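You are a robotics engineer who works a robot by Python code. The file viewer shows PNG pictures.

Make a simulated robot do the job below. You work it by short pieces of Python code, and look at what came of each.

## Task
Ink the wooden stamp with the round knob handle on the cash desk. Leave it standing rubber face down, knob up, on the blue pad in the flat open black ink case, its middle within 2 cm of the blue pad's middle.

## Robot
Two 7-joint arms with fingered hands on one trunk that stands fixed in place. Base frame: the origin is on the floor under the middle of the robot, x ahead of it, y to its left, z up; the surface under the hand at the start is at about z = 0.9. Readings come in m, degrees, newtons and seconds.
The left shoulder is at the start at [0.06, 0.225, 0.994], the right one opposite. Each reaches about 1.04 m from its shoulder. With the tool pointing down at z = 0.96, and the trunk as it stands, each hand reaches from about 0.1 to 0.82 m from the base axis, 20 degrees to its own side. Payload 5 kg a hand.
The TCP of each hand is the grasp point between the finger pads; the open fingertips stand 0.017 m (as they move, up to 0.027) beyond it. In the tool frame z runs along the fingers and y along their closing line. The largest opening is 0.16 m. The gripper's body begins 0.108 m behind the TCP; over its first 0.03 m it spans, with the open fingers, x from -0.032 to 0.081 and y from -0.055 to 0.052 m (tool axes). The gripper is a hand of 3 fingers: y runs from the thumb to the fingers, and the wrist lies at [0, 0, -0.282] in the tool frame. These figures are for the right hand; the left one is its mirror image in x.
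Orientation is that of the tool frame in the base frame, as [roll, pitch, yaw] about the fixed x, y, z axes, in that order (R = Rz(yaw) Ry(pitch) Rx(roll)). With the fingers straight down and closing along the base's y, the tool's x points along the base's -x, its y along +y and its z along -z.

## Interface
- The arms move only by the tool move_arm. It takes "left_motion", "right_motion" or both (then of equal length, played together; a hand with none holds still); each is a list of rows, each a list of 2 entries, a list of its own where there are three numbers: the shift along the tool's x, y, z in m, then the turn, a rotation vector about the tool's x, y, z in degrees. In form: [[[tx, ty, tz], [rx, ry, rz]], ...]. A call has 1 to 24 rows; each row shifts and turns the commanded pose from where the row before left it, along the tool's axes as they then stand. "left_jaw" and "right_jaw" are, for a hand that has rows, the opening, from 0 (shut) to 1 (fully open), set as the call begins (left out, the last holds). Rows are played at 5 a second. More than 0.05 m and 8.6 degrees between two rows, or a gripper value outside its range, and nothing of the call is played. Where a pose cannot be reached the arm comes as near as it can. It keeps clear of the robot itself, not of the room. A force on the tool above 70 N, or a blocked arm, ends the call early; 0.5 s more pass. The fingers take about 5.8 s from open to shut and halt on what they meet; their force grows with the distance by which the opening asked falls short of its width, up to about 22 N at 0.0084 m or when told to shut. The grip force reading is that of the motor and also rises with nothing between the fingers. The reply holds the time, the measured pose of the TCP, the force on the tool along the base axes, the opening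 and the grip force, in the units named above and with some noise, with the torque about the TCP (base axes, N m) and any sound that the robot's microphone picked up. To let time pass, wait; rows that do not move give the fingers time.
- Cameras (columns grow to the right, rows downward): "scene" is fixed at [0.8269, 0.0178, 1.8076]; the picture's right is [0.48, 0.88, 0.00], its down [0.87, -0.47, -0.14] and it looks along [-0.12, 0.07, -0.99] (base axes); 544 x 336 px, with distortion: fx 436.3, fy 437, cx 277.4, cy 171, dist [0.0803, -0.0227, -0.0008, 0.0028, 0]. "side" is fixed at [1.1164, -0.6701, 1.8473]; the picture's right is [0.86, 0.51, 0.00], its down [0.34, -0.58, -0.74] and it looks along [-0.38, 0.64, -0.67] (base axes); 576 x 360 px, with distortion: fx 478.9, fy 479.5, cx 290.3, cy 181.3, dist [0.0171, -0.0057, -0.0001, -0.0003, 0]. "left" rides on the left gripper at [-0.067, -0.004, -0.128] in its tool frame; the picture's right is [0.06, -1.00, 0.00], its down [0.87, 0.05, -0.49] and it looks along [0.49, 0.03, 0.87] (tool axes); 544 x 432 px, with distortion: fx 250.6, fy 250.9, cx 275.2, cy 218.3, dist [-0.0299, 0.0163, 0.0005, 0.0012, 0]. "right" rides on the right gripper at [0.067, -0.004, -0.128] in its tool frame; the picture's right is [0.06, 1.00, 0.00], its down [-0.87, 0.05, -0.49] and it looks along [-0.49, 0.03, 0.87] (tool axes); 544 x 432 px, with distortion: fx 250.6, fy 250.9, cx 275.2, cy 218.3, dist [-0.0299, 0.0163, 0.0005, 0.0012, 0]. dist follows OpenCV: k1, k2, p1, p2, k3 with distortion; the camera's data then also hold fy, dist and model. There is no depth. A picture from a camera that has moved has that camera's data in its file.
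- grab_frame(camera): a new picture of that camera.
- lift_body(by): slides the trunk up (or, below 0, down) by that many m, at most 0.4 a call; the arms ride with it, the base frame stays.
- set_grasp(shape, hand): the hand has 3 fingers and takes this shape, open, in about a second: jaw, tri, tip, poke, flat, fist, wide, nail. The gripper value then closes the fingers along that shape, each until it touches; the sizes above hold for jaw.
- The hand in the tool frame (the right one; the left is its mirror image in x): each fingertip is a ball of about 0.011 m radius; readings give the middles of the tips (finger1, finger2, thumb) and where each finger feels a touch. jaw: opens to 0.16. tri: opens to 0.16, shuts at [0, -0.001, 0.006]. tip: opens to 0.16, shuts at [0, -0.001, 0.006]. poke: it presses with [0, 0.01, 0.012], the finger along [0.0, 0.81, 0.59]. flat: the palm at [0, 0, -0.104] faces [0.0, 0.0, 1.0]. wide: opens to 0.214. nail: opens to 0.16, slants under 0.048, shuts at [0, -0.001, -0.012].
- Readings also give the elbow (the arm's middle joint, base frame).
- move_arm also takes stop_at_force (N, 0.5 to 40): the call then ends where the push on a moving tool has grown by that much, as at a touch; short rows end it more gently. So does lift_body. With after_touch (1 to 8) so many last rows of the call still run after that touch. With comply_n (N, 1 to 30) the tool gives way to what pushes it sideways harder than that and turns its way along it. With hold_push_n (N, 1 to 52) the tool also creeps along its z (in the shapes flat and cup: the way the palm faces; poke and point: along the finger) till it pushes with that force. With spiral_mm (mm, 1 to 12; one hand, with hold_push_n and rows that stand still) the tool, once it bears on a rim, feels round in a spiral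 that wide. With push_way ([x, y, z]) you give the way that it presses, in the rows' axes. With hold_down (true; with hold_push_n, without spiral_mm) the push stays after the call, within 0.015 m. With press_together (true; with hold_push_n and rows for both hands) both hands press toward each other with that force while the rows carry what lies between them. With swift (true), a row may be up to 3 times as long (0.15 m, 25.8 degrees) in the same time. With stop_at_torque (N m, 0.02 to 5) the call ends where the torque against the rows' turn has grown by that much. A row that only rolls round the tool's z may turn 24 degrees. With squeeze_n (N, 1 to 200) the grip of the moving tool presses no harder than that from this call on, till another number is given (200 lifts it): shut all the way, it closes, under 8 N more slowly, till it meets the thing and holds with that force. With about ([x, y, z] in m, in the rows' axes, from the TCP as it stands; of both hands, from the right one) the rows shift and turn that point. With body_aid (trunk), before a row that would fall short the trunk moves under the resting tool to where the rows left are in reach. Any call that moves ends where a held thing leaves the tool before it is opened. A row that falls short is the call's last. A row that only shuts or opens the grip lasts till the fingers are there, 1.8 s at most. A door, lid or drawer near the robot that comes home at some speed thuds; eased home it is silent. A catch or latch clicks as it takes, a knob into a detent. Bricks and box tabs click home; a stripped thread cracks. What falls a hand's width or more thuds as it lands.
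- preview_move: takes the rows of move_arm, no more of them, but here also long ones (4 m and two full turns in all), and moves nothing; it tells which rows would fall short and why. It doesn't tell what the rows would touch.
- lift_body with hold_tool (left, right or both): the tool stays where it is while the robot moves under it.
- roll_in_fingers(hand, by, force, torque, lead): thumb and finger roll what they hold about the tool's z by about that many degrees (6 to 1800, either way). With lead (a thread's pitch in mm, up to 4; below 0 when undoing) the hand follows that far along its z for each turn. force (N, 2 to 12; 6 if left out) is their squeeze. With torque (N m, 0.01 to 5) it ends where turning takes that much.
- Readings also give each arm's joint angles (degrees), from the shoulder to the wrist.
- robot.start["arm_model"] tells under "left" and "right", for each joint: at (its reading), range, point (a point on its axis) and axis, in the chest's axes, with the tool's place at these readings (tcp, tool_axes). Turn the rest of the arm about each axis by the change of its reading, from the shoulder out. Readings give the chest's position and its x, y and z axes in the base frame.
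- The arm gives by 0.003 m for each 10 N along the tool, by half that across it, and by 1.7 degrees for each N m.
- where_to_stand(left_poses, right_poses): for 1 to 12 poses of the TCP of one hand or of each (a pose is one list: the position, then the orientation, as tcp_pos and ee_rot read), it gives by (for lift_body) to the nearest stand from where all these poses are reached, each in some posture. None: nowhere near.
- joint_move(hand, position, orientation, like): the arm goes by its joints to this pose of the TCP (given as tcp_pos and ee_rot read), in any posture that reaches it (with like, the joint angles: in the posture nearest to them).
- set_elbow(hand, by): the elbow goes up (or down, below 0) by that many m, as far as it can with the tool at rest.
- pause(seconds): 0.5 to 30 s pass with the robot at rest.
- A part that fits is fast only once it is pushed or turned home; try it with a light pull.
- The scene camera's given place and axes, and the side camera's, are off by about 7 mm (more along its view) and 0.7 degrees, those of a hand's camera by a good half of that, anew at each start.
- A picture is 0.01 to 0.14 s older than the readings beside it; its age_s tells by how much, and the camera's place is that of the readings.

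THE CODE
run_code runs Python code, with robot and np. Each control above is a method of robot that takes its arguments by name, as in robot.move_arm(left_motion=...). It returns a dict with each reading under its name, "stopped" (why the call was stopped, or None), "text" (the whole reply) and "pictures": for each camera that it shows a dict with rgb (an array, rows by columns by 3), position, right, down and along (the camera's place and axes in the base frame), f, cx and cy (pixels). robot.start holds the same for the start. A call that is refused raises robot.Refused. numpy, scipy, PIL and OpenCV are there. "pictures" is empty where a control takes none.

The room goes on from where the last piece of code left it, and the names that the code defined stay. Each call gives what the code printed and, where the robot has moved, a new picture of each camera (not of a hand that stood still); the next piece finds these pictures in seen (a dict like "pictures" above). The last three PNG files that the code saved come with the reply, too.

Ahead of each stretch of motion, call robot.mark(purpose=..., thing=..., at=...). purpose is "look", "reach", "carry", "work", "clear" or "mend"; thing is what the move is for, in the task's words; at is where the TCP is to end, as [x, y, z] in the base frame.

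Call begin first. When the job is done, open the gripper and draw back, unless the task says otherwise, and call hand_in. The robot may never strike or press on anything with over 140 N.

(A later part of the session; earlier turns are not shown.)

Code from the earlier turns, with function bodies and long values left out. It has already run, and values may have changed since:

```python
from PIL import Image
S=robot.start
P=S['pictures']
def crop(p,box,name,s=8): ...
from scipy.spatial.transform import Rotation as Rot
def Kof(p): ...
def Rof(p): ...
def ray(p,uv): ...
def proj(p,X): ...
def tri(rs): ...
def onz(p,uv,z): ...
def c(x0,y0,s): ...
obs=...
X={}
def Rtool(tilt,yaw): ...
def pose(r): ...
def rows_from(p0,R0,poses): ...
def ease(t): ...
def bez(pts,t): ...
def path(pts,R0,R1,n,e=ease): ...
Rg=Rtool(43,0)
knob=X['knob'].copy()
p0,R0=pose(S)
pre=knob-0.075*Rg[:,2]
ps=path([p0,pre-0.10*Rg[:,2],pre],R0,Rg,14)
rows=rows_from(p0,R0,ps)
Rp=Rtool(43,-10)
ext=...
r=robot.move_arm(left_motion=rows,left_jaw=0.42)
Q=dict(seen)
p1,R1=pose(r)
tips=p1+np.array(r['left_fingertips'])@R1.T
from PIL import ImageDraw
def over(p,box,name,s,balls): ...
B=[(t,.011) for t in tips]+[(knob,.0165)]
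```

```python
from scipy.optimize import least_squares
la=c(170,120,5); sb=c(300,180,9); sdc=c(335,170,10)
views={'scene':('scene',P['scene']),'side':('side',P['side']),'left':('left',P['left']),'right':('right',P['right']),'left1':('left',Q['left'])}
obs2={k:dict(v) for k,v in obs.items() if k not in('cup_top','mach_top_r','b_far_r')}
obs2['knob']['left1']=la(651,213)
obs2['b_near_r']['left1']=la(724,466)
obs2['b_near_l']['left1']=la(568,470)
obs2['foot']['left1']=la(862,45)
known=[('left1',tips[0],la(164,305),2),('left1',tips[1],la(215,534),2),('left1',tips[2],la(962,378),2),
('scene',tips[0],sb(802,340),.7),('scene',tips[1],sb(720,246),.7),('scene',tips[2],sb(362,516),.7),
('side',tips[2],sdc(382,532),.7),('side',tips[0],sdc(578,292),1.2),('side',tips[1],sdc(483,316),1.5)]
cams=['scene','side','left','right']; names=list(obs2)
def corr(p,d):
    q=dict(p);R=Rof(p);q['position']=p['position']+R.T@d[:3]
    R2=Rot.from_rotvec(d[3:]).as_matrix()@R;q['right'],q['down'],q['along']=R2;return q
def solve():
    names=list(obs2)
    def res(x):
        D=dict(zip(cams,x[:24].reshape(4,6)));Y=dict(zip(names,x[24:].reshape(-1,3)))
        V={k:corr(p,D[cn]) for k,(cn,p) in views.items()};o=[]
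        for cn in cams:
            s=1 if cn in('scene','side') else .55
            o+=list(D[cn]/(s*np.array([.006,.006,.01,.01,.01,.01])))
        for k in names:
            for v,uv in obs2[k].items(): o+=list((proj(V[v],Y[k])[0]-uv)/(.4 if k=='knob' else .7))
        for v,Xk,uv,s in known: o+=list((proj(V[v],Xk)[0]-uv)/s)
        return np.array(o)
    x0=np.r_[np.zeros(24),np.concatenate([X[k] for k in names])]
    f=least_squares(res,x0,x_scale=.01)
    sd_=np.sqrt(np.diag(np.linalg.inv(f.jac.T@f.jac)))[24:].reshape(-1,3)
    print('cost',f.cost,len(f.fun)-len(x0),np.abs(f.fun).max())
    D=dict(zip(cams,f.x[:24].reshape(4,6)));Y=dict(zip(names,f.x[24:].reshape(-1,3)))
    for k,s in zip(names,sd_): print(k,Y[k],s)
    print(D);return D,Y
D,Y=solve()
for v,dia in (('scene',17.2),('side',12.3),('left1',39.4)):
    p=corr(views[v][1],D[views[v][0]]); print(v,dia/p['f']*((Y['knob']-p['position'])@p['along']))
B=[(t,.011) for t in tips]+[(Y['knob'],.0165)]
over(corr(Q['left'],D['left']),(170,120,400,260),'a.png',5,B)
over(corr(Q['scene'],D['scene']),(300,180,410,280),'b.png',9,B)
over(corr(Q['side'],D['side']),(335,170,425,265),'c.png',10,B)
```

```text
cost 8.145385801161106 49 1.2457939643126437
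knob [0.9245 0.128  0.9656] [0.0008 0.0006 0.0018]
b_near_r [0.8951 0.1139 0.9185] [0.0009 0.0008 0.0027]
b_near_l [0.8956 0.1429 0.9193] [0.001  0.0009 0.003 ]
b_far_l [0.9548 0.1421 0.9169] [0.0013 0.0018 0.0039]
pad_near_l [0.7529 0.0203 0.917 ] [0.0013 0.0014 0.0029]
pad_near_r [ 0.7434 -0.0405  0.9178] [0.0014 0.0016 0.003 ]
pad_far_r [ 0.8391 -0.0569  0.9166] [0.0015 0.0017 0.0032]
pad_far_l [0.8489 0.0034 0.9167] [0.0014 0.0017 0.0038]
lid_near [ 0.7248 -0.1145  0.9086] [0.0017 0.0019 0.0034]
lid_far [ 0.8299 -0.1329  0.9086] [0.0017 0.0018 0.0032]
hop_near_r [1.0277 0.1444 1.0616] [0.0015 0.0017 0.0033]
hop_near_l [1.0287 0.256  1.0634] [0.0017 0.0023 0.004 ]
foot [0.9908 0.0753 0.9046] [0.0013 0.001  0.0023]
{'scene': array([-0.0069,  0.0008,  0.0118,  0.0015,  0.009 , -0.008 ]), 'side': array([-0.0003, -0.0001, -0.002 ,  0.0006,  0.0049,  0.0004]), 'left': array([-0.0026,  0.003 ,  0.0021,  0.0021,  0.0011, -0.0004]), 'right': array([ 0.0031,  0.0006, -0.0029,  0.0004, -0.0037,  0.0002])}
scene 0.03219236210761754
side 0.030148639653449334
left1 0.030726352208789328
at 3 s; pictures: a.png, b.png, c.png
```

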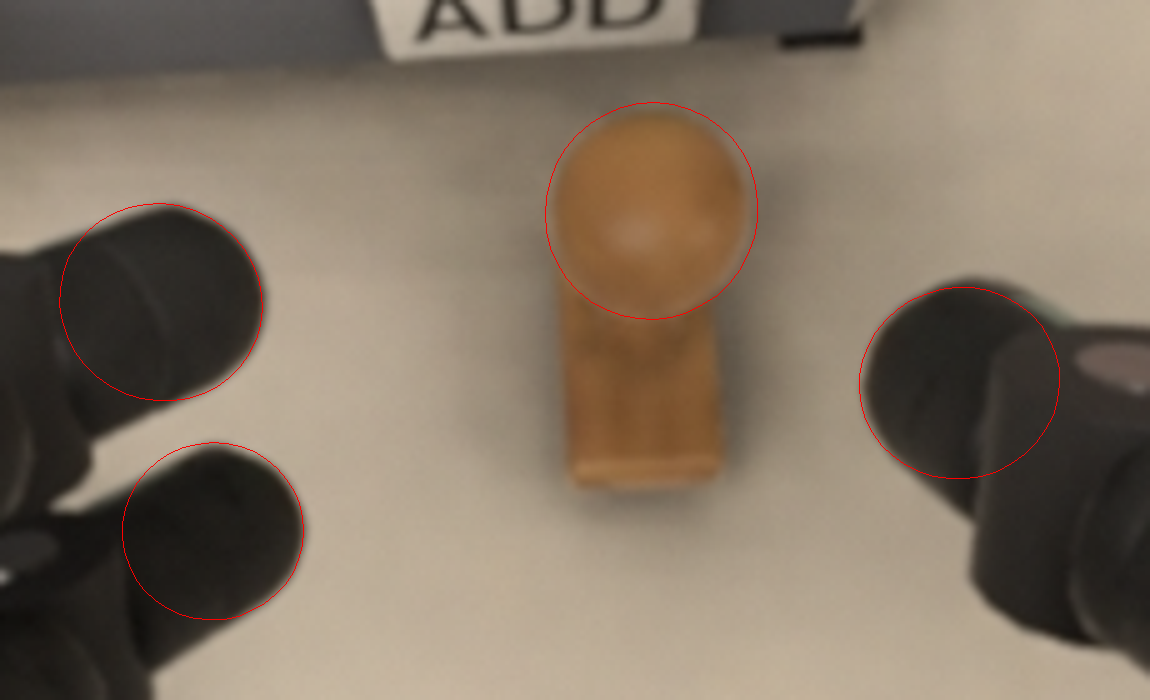

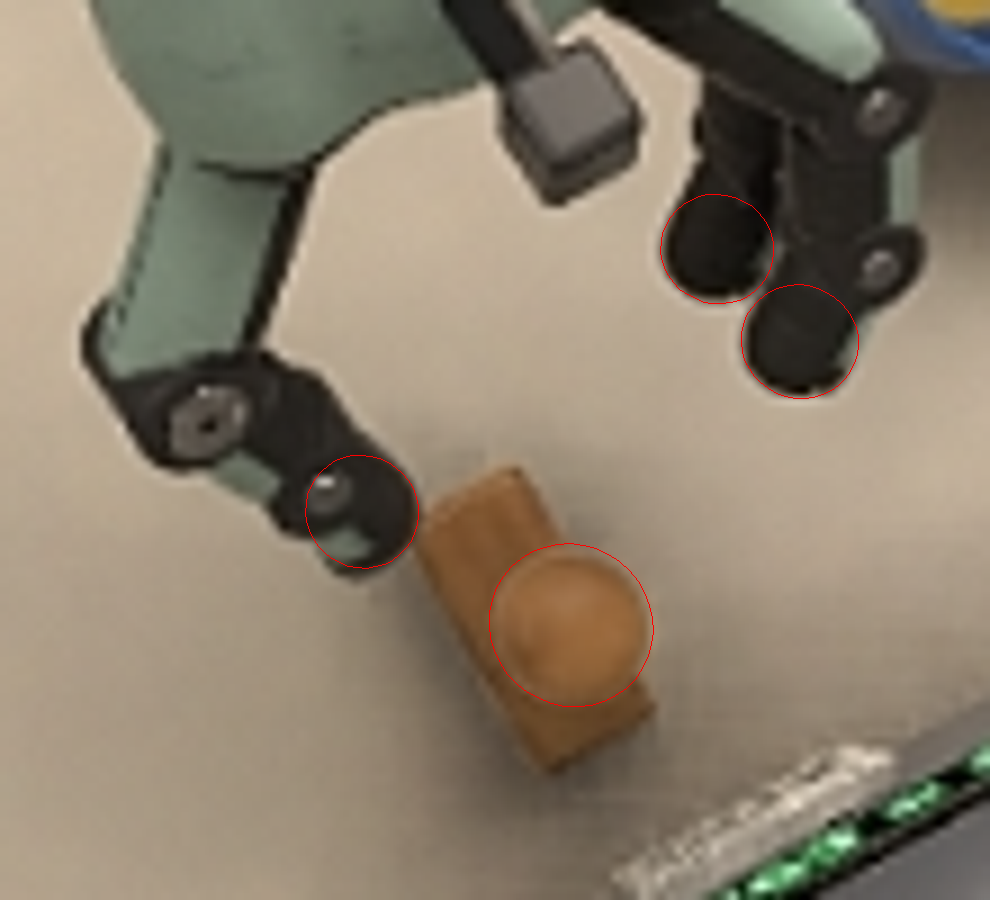

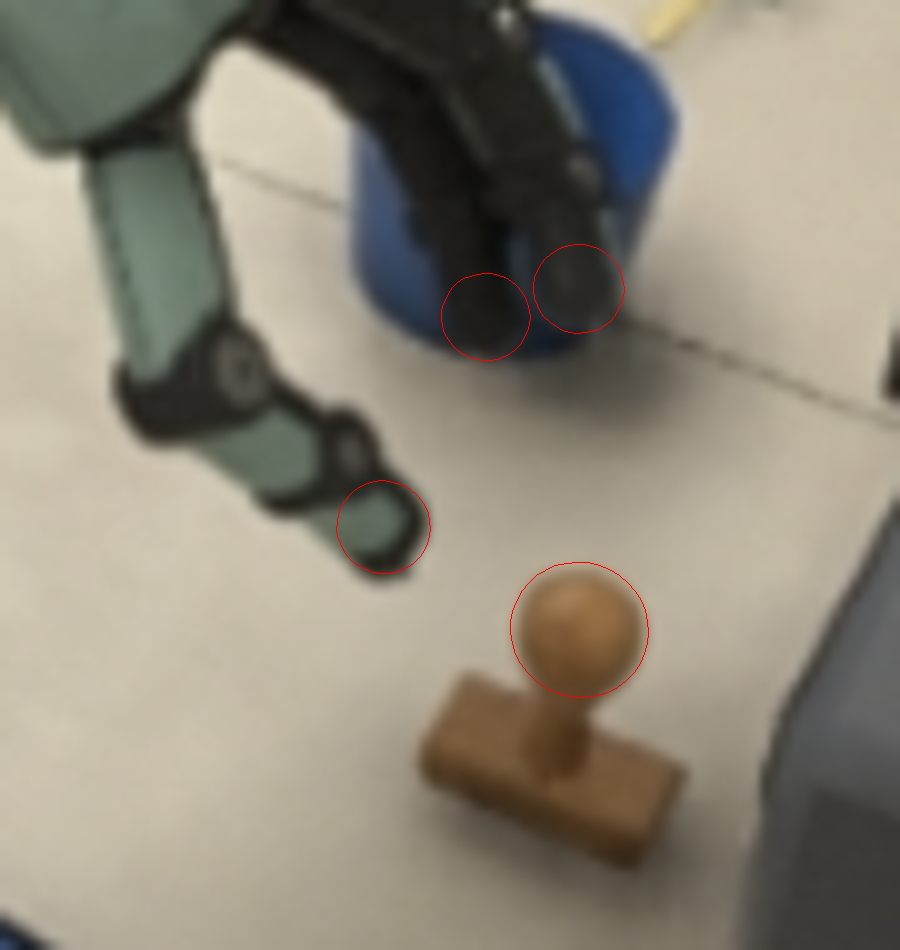

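```python
knob=Y['knob']-[0,0,.0006]
g=knob-Rg@np.array([0,.0018,.003])
robot.mark(purpose="reach",thing="wooden stamp",at=g.tolist())
rows=rows_from(p1,R1,path([p1,g-.03*Rg[:,2],g],R1,Rg,6))
r=robot.move_arm(left_motion=rows,left_jaw=0.28)
def show(r): print('\n'.join(l for l in r['text'].split('\n') if not l.startswith(('right','chest','trunk'))),r['stopped'])
show(r);print(g)
def check(r,kn,sbox,dbox,lbox=(170,120,400,290)):
    p,R=pose(r);tips=p+np.array(r['left_fingertips'])@R.T
    B=[(t,.011) for t in tips]+[(kn,.0153)];Q=r['pictures']
    over(corr(Q['left'],D['left']),lbox,'a.png',4,B)
    over(corr(Q['scene'],D['scene']),sbox,'b.png',8,B)
    over(corr(Q['side'],D['side']),dbox,'c.png',8,B)
check(r,knob,(310,195,420,295),(345,185,435,275))
```

```text
t: 4.9
left_tcp_pos: [0.923, 0.1276, 0.9667]
left_ee_rot: [179.9, 42.9, -179.9]
left_ft_force: [-0.2, -0.3, 0.0]
left_ft_torque: [0.02, -0.06, 0.04]
left_opening: 0.0455
left_grasp_force: 0.1
left_shape: jaw
left_fingertips: [[-0.0155, 0.0328, 0.0057], [0.015, 0.0328, 0.0053], [0.0002, -0.0344, 0.0046]]
left_joint angles: [-19.4, 53.1, -14.4, 56.9, -34.7, 38.9, 103.1]
left_elbow: [0.3858, 0.2005, 1.2251]
left joints allow a turn about the tool's z of: [290.0, -120.0] None
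[0.9225 0.1262 0.9672]
Traceback (most recent call last):
  File "code9", line 15, in <module>
    check(r,knob,(310,195,420,295),(345,185,435,275))
    ~~~~~^^^^^^^^^^^^^^^^^^^^^^^^^^^^^^^^^^^^^^^^^^^^
  File "code9", line 12, in check
    over(corr(Q['left'],D['left']),lbox,'a.png',4,B)
              ~^^^^^^^^
KeyError: 'left'
at 5 s; pictures: scene, left, side
```

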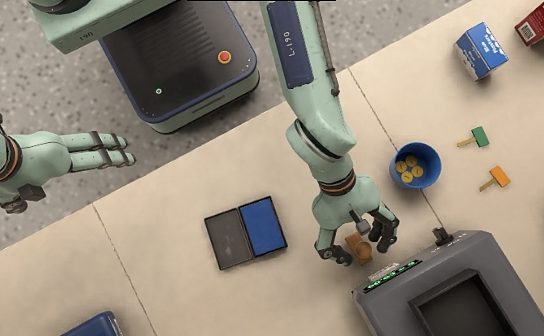

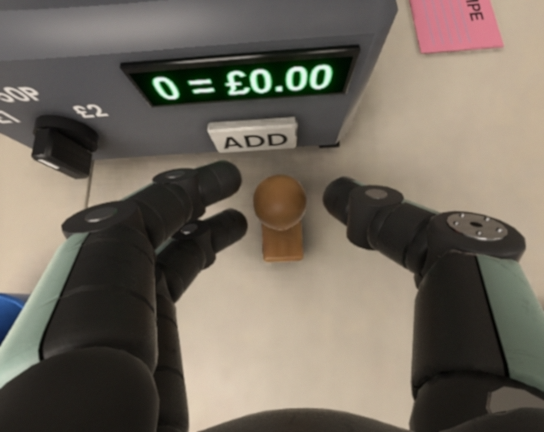

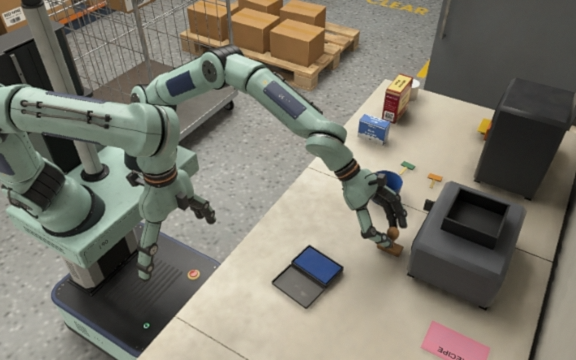

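```python
def check(r,kn,sbox,dbox,lbox=(170,120,400,290)):
    p,R=pose(r);tips=p+np.array(r['left_fingertips'])@R.T
    B=[(t,.011) for t in tips]+[(kn,.0153)];Q=seen
    over(corr(Q['left'],D['left']),lbox,'a.png',5,B)
    over(corr(Q['scene'],D['scene']),sbox,'b.png',8,B)
    over(corr(Q['side'],D['side']),dbox,'c.png',8,B)
r2=r;Q2=dict(seen)
check(r,knob,(310,195,420,295),(345,185,435,275))
p2,R2=pose(r);print(R2.T@(knob-p2))
```

```text
[0.0001 0.0004 0.0023]
at 5 s; pictures: a.png, b.png, c.png
```

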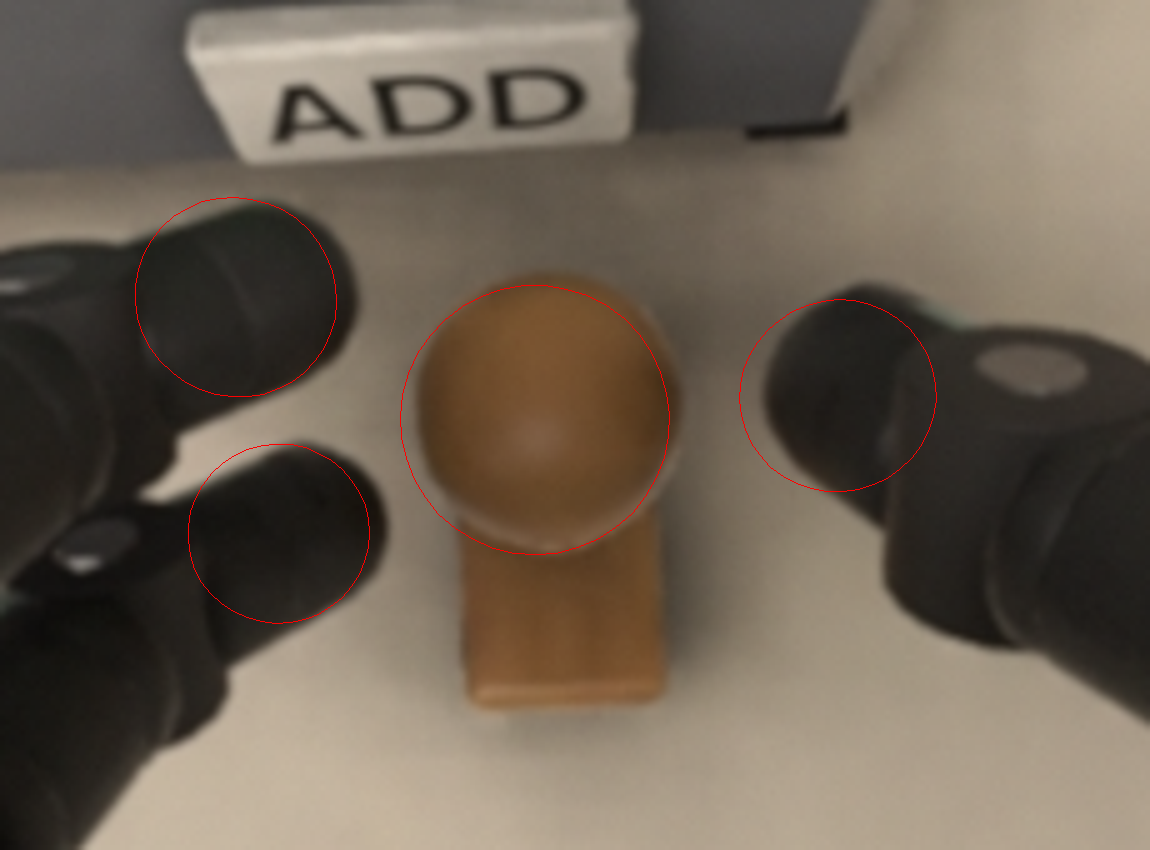

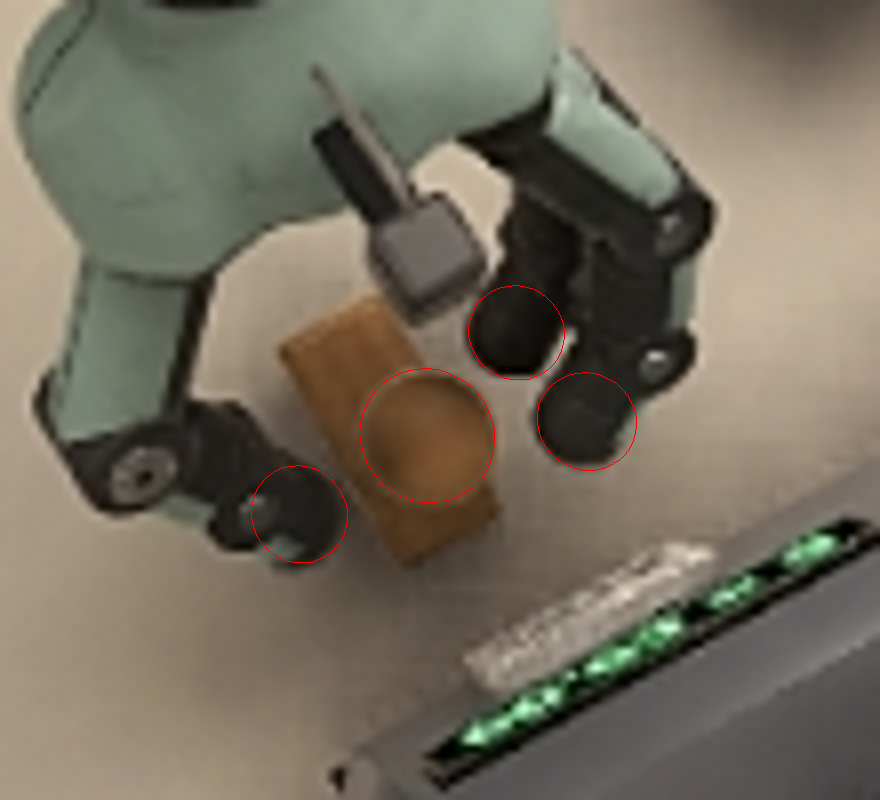

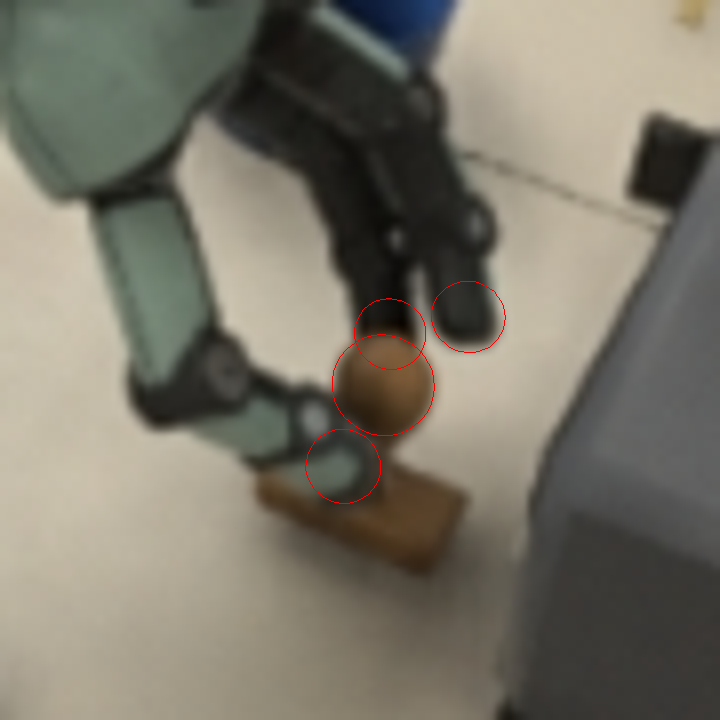

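```python
robot.mark(purpose="reach",thing="wooden stamp",at=g.tolist())
Z=[[0,0,0],[0,0,0]]
r=robot.move_arm(left_motion=[Z],left_jaw=0.0,squeeze_n=12)
show(r)
```

```text
t: 6.8
left_tcp_pos: [0.9228, 0.1274, 0.9668]
left_ee_rot: [179.9, 43.1, -180.0]
left_ft_force: [-0.2, -0.8, -0.4]
left_mean force: [0.0, -0.02, 0.33]
left_ft_torque: [-0.01, 0.05, 0.01]
left_opening: 0.0217
left_grasp_force: 9.1
left_shape: jaw
left_fingertips: [[-0.0151, 0.0219, 0.0056], [0.0147, 0.0211, 0.006], [0.0002, -0.0225, 0.005]]
left_touch: [[-0.0112, 0.0143, 0.0048], [0.0101, 0.0152, 0.0072], [0.0011, -0.0115, 0.0063]]
left_joint angles: [-19.4, 53.0, -14.4, 57.0, -34.7, 38.7, 103.2]
left_elbow: [0.3879, 0.1977, 1.226]
left joints allow a turn about the tool's z of: [290.0, -120.0] None
at 7 s; pictures: scene, left, side
```

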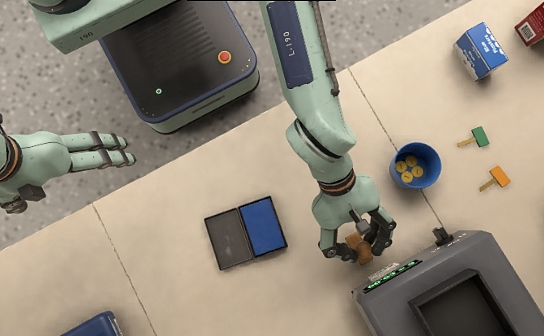

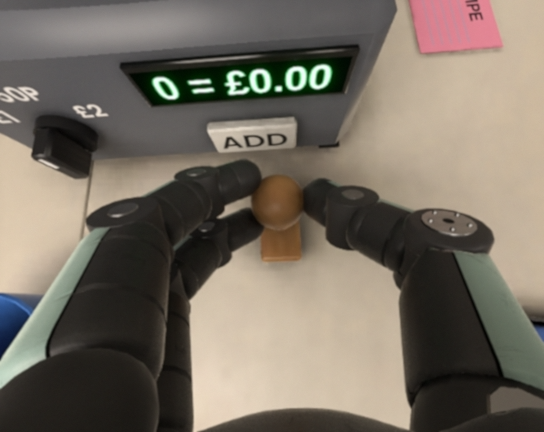

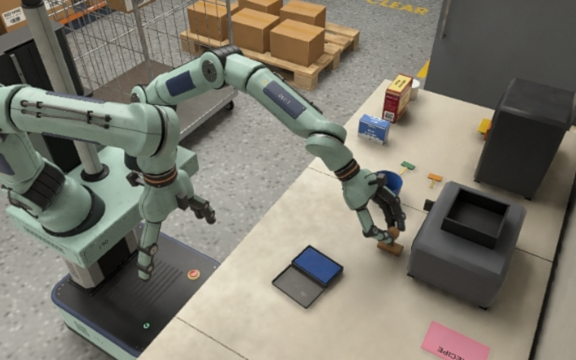

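```python
Q3=dict(seen);r3=r
pad=np.mean([Y[k] for k in Y if k.startswith('pad')],axis=0);print(pad)
Rp=Rtool(43,-9.5)
kt=np.array([0,.0015,.003])
place=np.array([pad[0],pad[1],knob[2]+.015])-Rp@kt
hover=place+[0,0,.014]
robot.mark(purpose="carry",thing="wooden stamp",at=place.tolist())
p3,R3=pose(r)
rows=rows_from(p3,Rg,path([p3,p3+[0,0,.09],hover+[0,0,.055],hover],Rg,Rp,15))
r=robot.move_arm(left_motion=rows)
show(r);print(hover)
```

```text
[ 0.7961 -0.0184  0.917 ]
t: 10.2
left_tcp_pos: [0.7946, -0.0201, 0.9946]
left_ee_rot: [-179.6, 43.2, 170.7]
left_ft_force: [0.7, -0.2, -1.4]
left_ft_torque: [0.01, 0.02, 0.01]
left_opening: 0.0215
left_grasp_force: 12.2
left_shape: jaw
left_fingertips: [[-0.015, 0.0213, 0.0061], [0.0147, 0.0211, 0.006], [0.0004, -0.021, 0.0058]]
left_touch: [[-0.0105, 0.0143, 0.0047], [0.0112, 0.0154, 0.0072], [0.0014, -0.0114, 0.006]]
left_joint angles: [-38.1, 41.7, -18.6, 82.4, -40.7, 30.2, 118.9]
left_elbow: [0.2988, 0.1565, 1.3116]
left joints allow a turn about the tool's z of: [300.0, -130.0] None
[ 0.7938 -0.0196  0.9962]
at 10 s; pictures: scene, left, side
```

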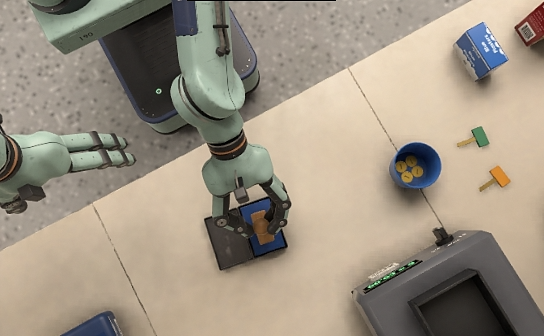

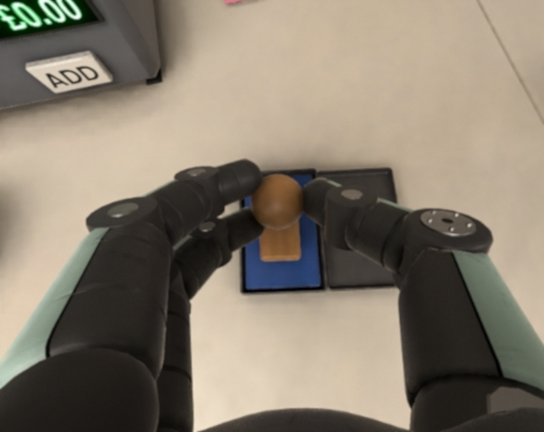

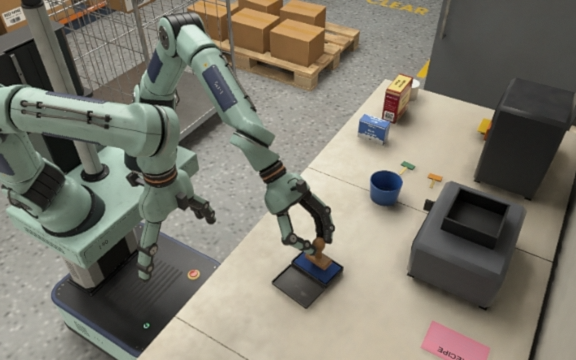

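```python
robot.mark(purpose="carry",thing="wooden stamp",at=place.tolist())
dn=Rp.T@np.array([0,0,-1.])
rows=[[(dn*s).tolist(),[0,0,0]] for s in [.004,.003,.002]+[.0013]*10]
r=robot.move_arm(left_motion=rows,stop_at_force=3)
show(r)
```

```text
t: 12.8
left_tcp_pos: [0.7942, -0.021, 0.9808]
left_ee_rot: [-179.6, 43.1, 170.8]
left_ft_force: [-0.3, 0.5, 1.5]
left_ft_torque: [-0.01, 0.01, 0.04]
left_opening: 0.0215
left_grasp_force: 11.6
left_shape: jaw
left_fingertips: [[-0.015, 0.0213, 0.0061], [0.0147, 0.0211, 0.006], [0.0004, -0.021, 0.0058]]
left_touch: [[-0.0119, 0.0139, 0.0049], [0.0103, 0.015, 0.0066], [0.0013, -0.0122, 0.0064]]
left_joint angles: [-38.2, 42.6, -19.5, 83.5, -40.5, 27.9, 120.5]
left_elbow: [0.302, 0.1541, 1.3075]
left joints allow a turn about the tool's z of: [310.0, -130.0]
stopped in row 10 (left hand): the force on the tool changed by as much as was asked; the commanded pose now lies on the row's line, as far along as the tool got stopped in row 10 (left hand): the force on the tool changed by as much as was asked; the commanded pose now lies on the row's line, as far along as the tool got
at 13 s; pictures: scene, left, side
```

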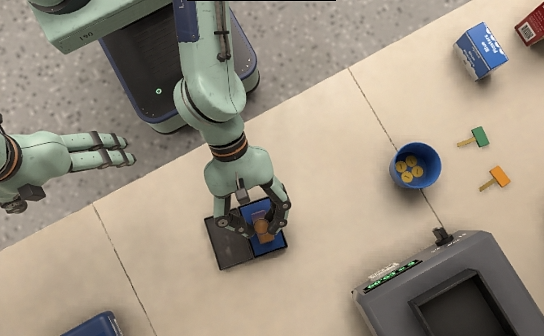

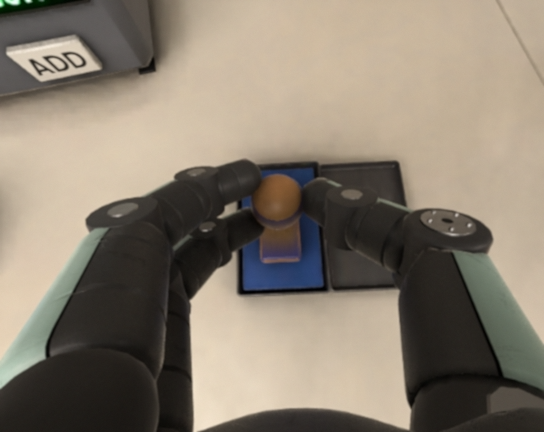

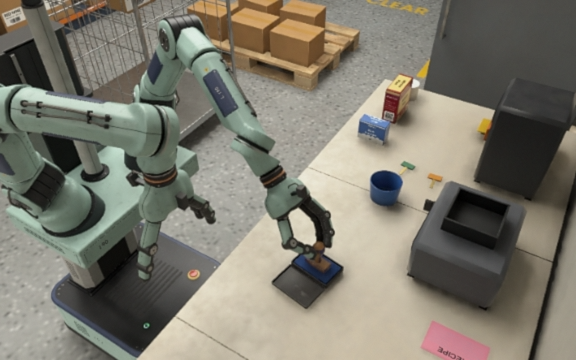

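```python
p5,R5=pose(r)
back=p5-.12*Rp[:,2]+[0,.025,.03]
robot.mark(purpose="clear",thing="wooden stamp",at=back.tolist())
r=robot.move_arm(left_motion=[Z],left_jaw=0.30)
show(r)
if r['left_opening']>.04 and not r['stopped']:
    rows=rows_from(p5,R5,path([p5,p5-.08*Rp[:,2],back],R5,R5,8))
    r=robot.move_arm(left_motion=rows,left_jaw=0.6)
    show(r)
```

```text
t: 14.2
left_tcp_pos: [0.7945, -0.021, 0.9804]
left_ee_rot: [-179.5, 43.2, 170.8]
left_ft_force: [0.1, -0.6, 0.0]
left_mean force: [-0.18, 0.28, 0.52]
left_ft_torque: [0.01, 0.02, 0.01]
left_opening: 0.0475
left_grasp_force: 0.0
left_shape: jaw
left_fingertips: [[-0.0155, 0.0337, 0.0063], [0.0151, 0.0347, 0.0055], [-0.0002, -0.0366, 0.0047]]
left_joint angles: [-38.3, 42.6, -19.5, 83.5, -40.6, 27.8, 120.6]
left_elbow: [0.3028, 0.1537, 1.306]
left joints allow a turn about the tool's z of: [310.0, -130.0] None
t: 16.1
left_tcp_pos: [0.7143, 0.0187, 1.0979]
left_ee_rot: [-179.5, 43.2, 170.8]
left_ft_force: [0.2, -0.7, 0.0]
left_ft_torque: [-0.02, 0.04, 0.01]
left_opening: 0.0955
left_grasp_force: 0.1
left_shape: jaw
left_fingertips: [[-0.015, 0.0578, 0.0055], [0.0149, 0.0584, 0.0063], [0.0002, -0.0601, 0.0049]]
left_joint angles: [-45.7, 25.7, -21.5, 91.4, -42.8, 39.6, 113.8]
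left_elbow: [0.2176, 0.2153, 1.3657]
left joints allow a turn about the tool's z of: [300.0, -150.0] None
at 16 s; pictures: scene, left, side
```

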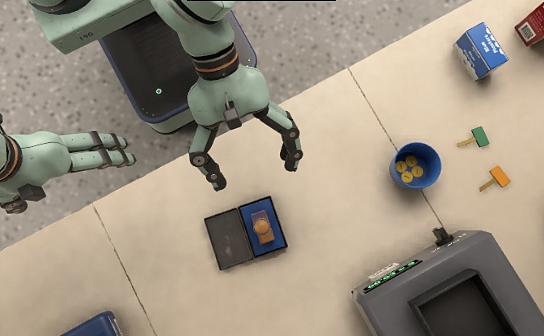

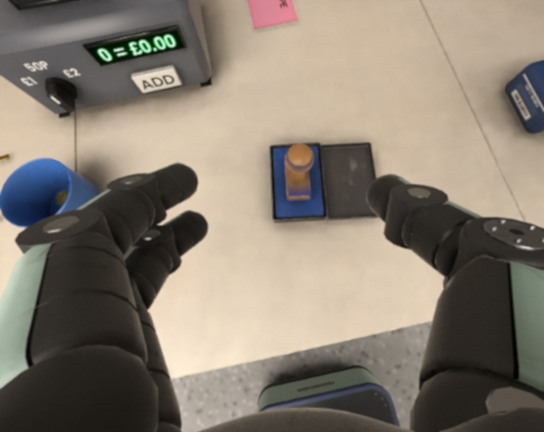

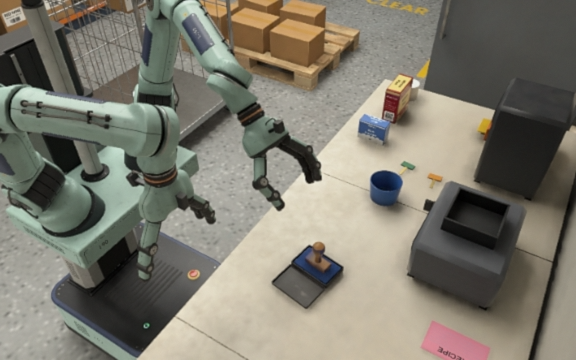

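```python
F={k:corr(seen[k],D[k]) for k in('scene','side','left')}
kn,e=tri([ray(F['scene'],(261.3,226.3)),ray(F['side'],(318.8,246.7)),ray(F['left'],(299.5,156.5))])
print(kn,e,'offset',kn[:2]-pad[:2])
B=[(kn,.0153)]+[(Y[k],.002) for k in Y if k.startswith('pad')]
over(F['scene'],(190,180,300,280),'a.png',8,B)
over(F['side'],(262,230,352,315),'b.png',8,B)
over(F['left'],(255,130,385,230),'c.png',7,B)
```

```text
[ 0.7974 -0.0182  0.9835] [0.001  0.0007 0.0015] offset [0.0014 0.0003]
at 16 s; pictures: a.png, b.png, c.png
```

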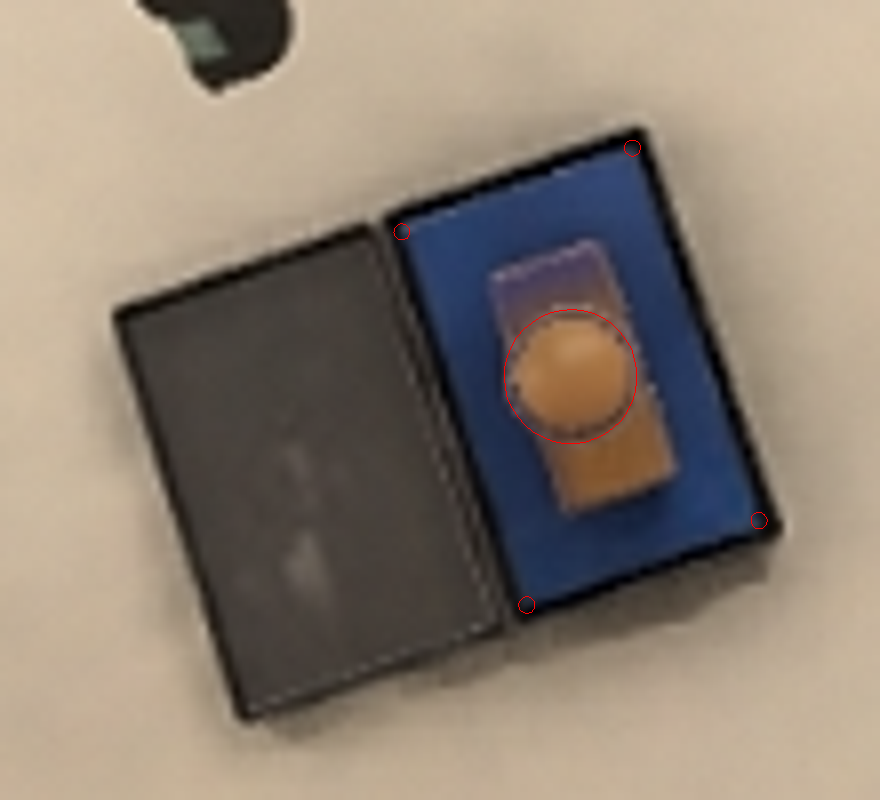

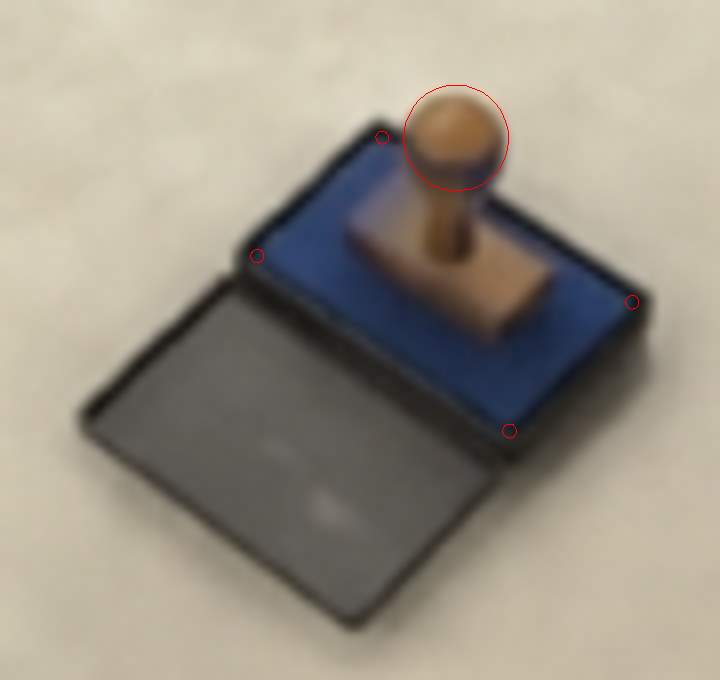

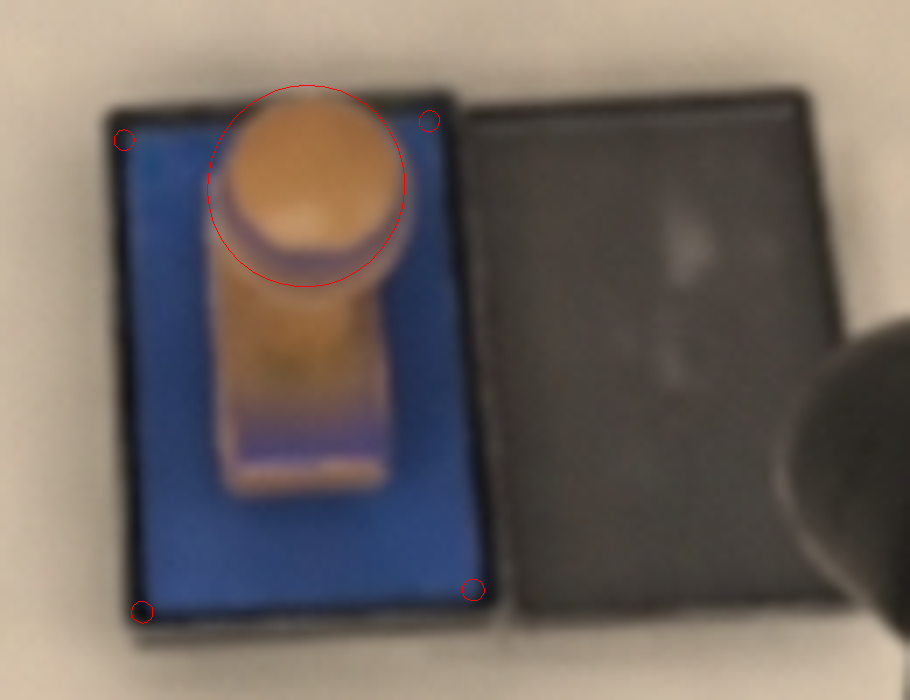

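Request:
hand_in()

```text
Handed in.
```

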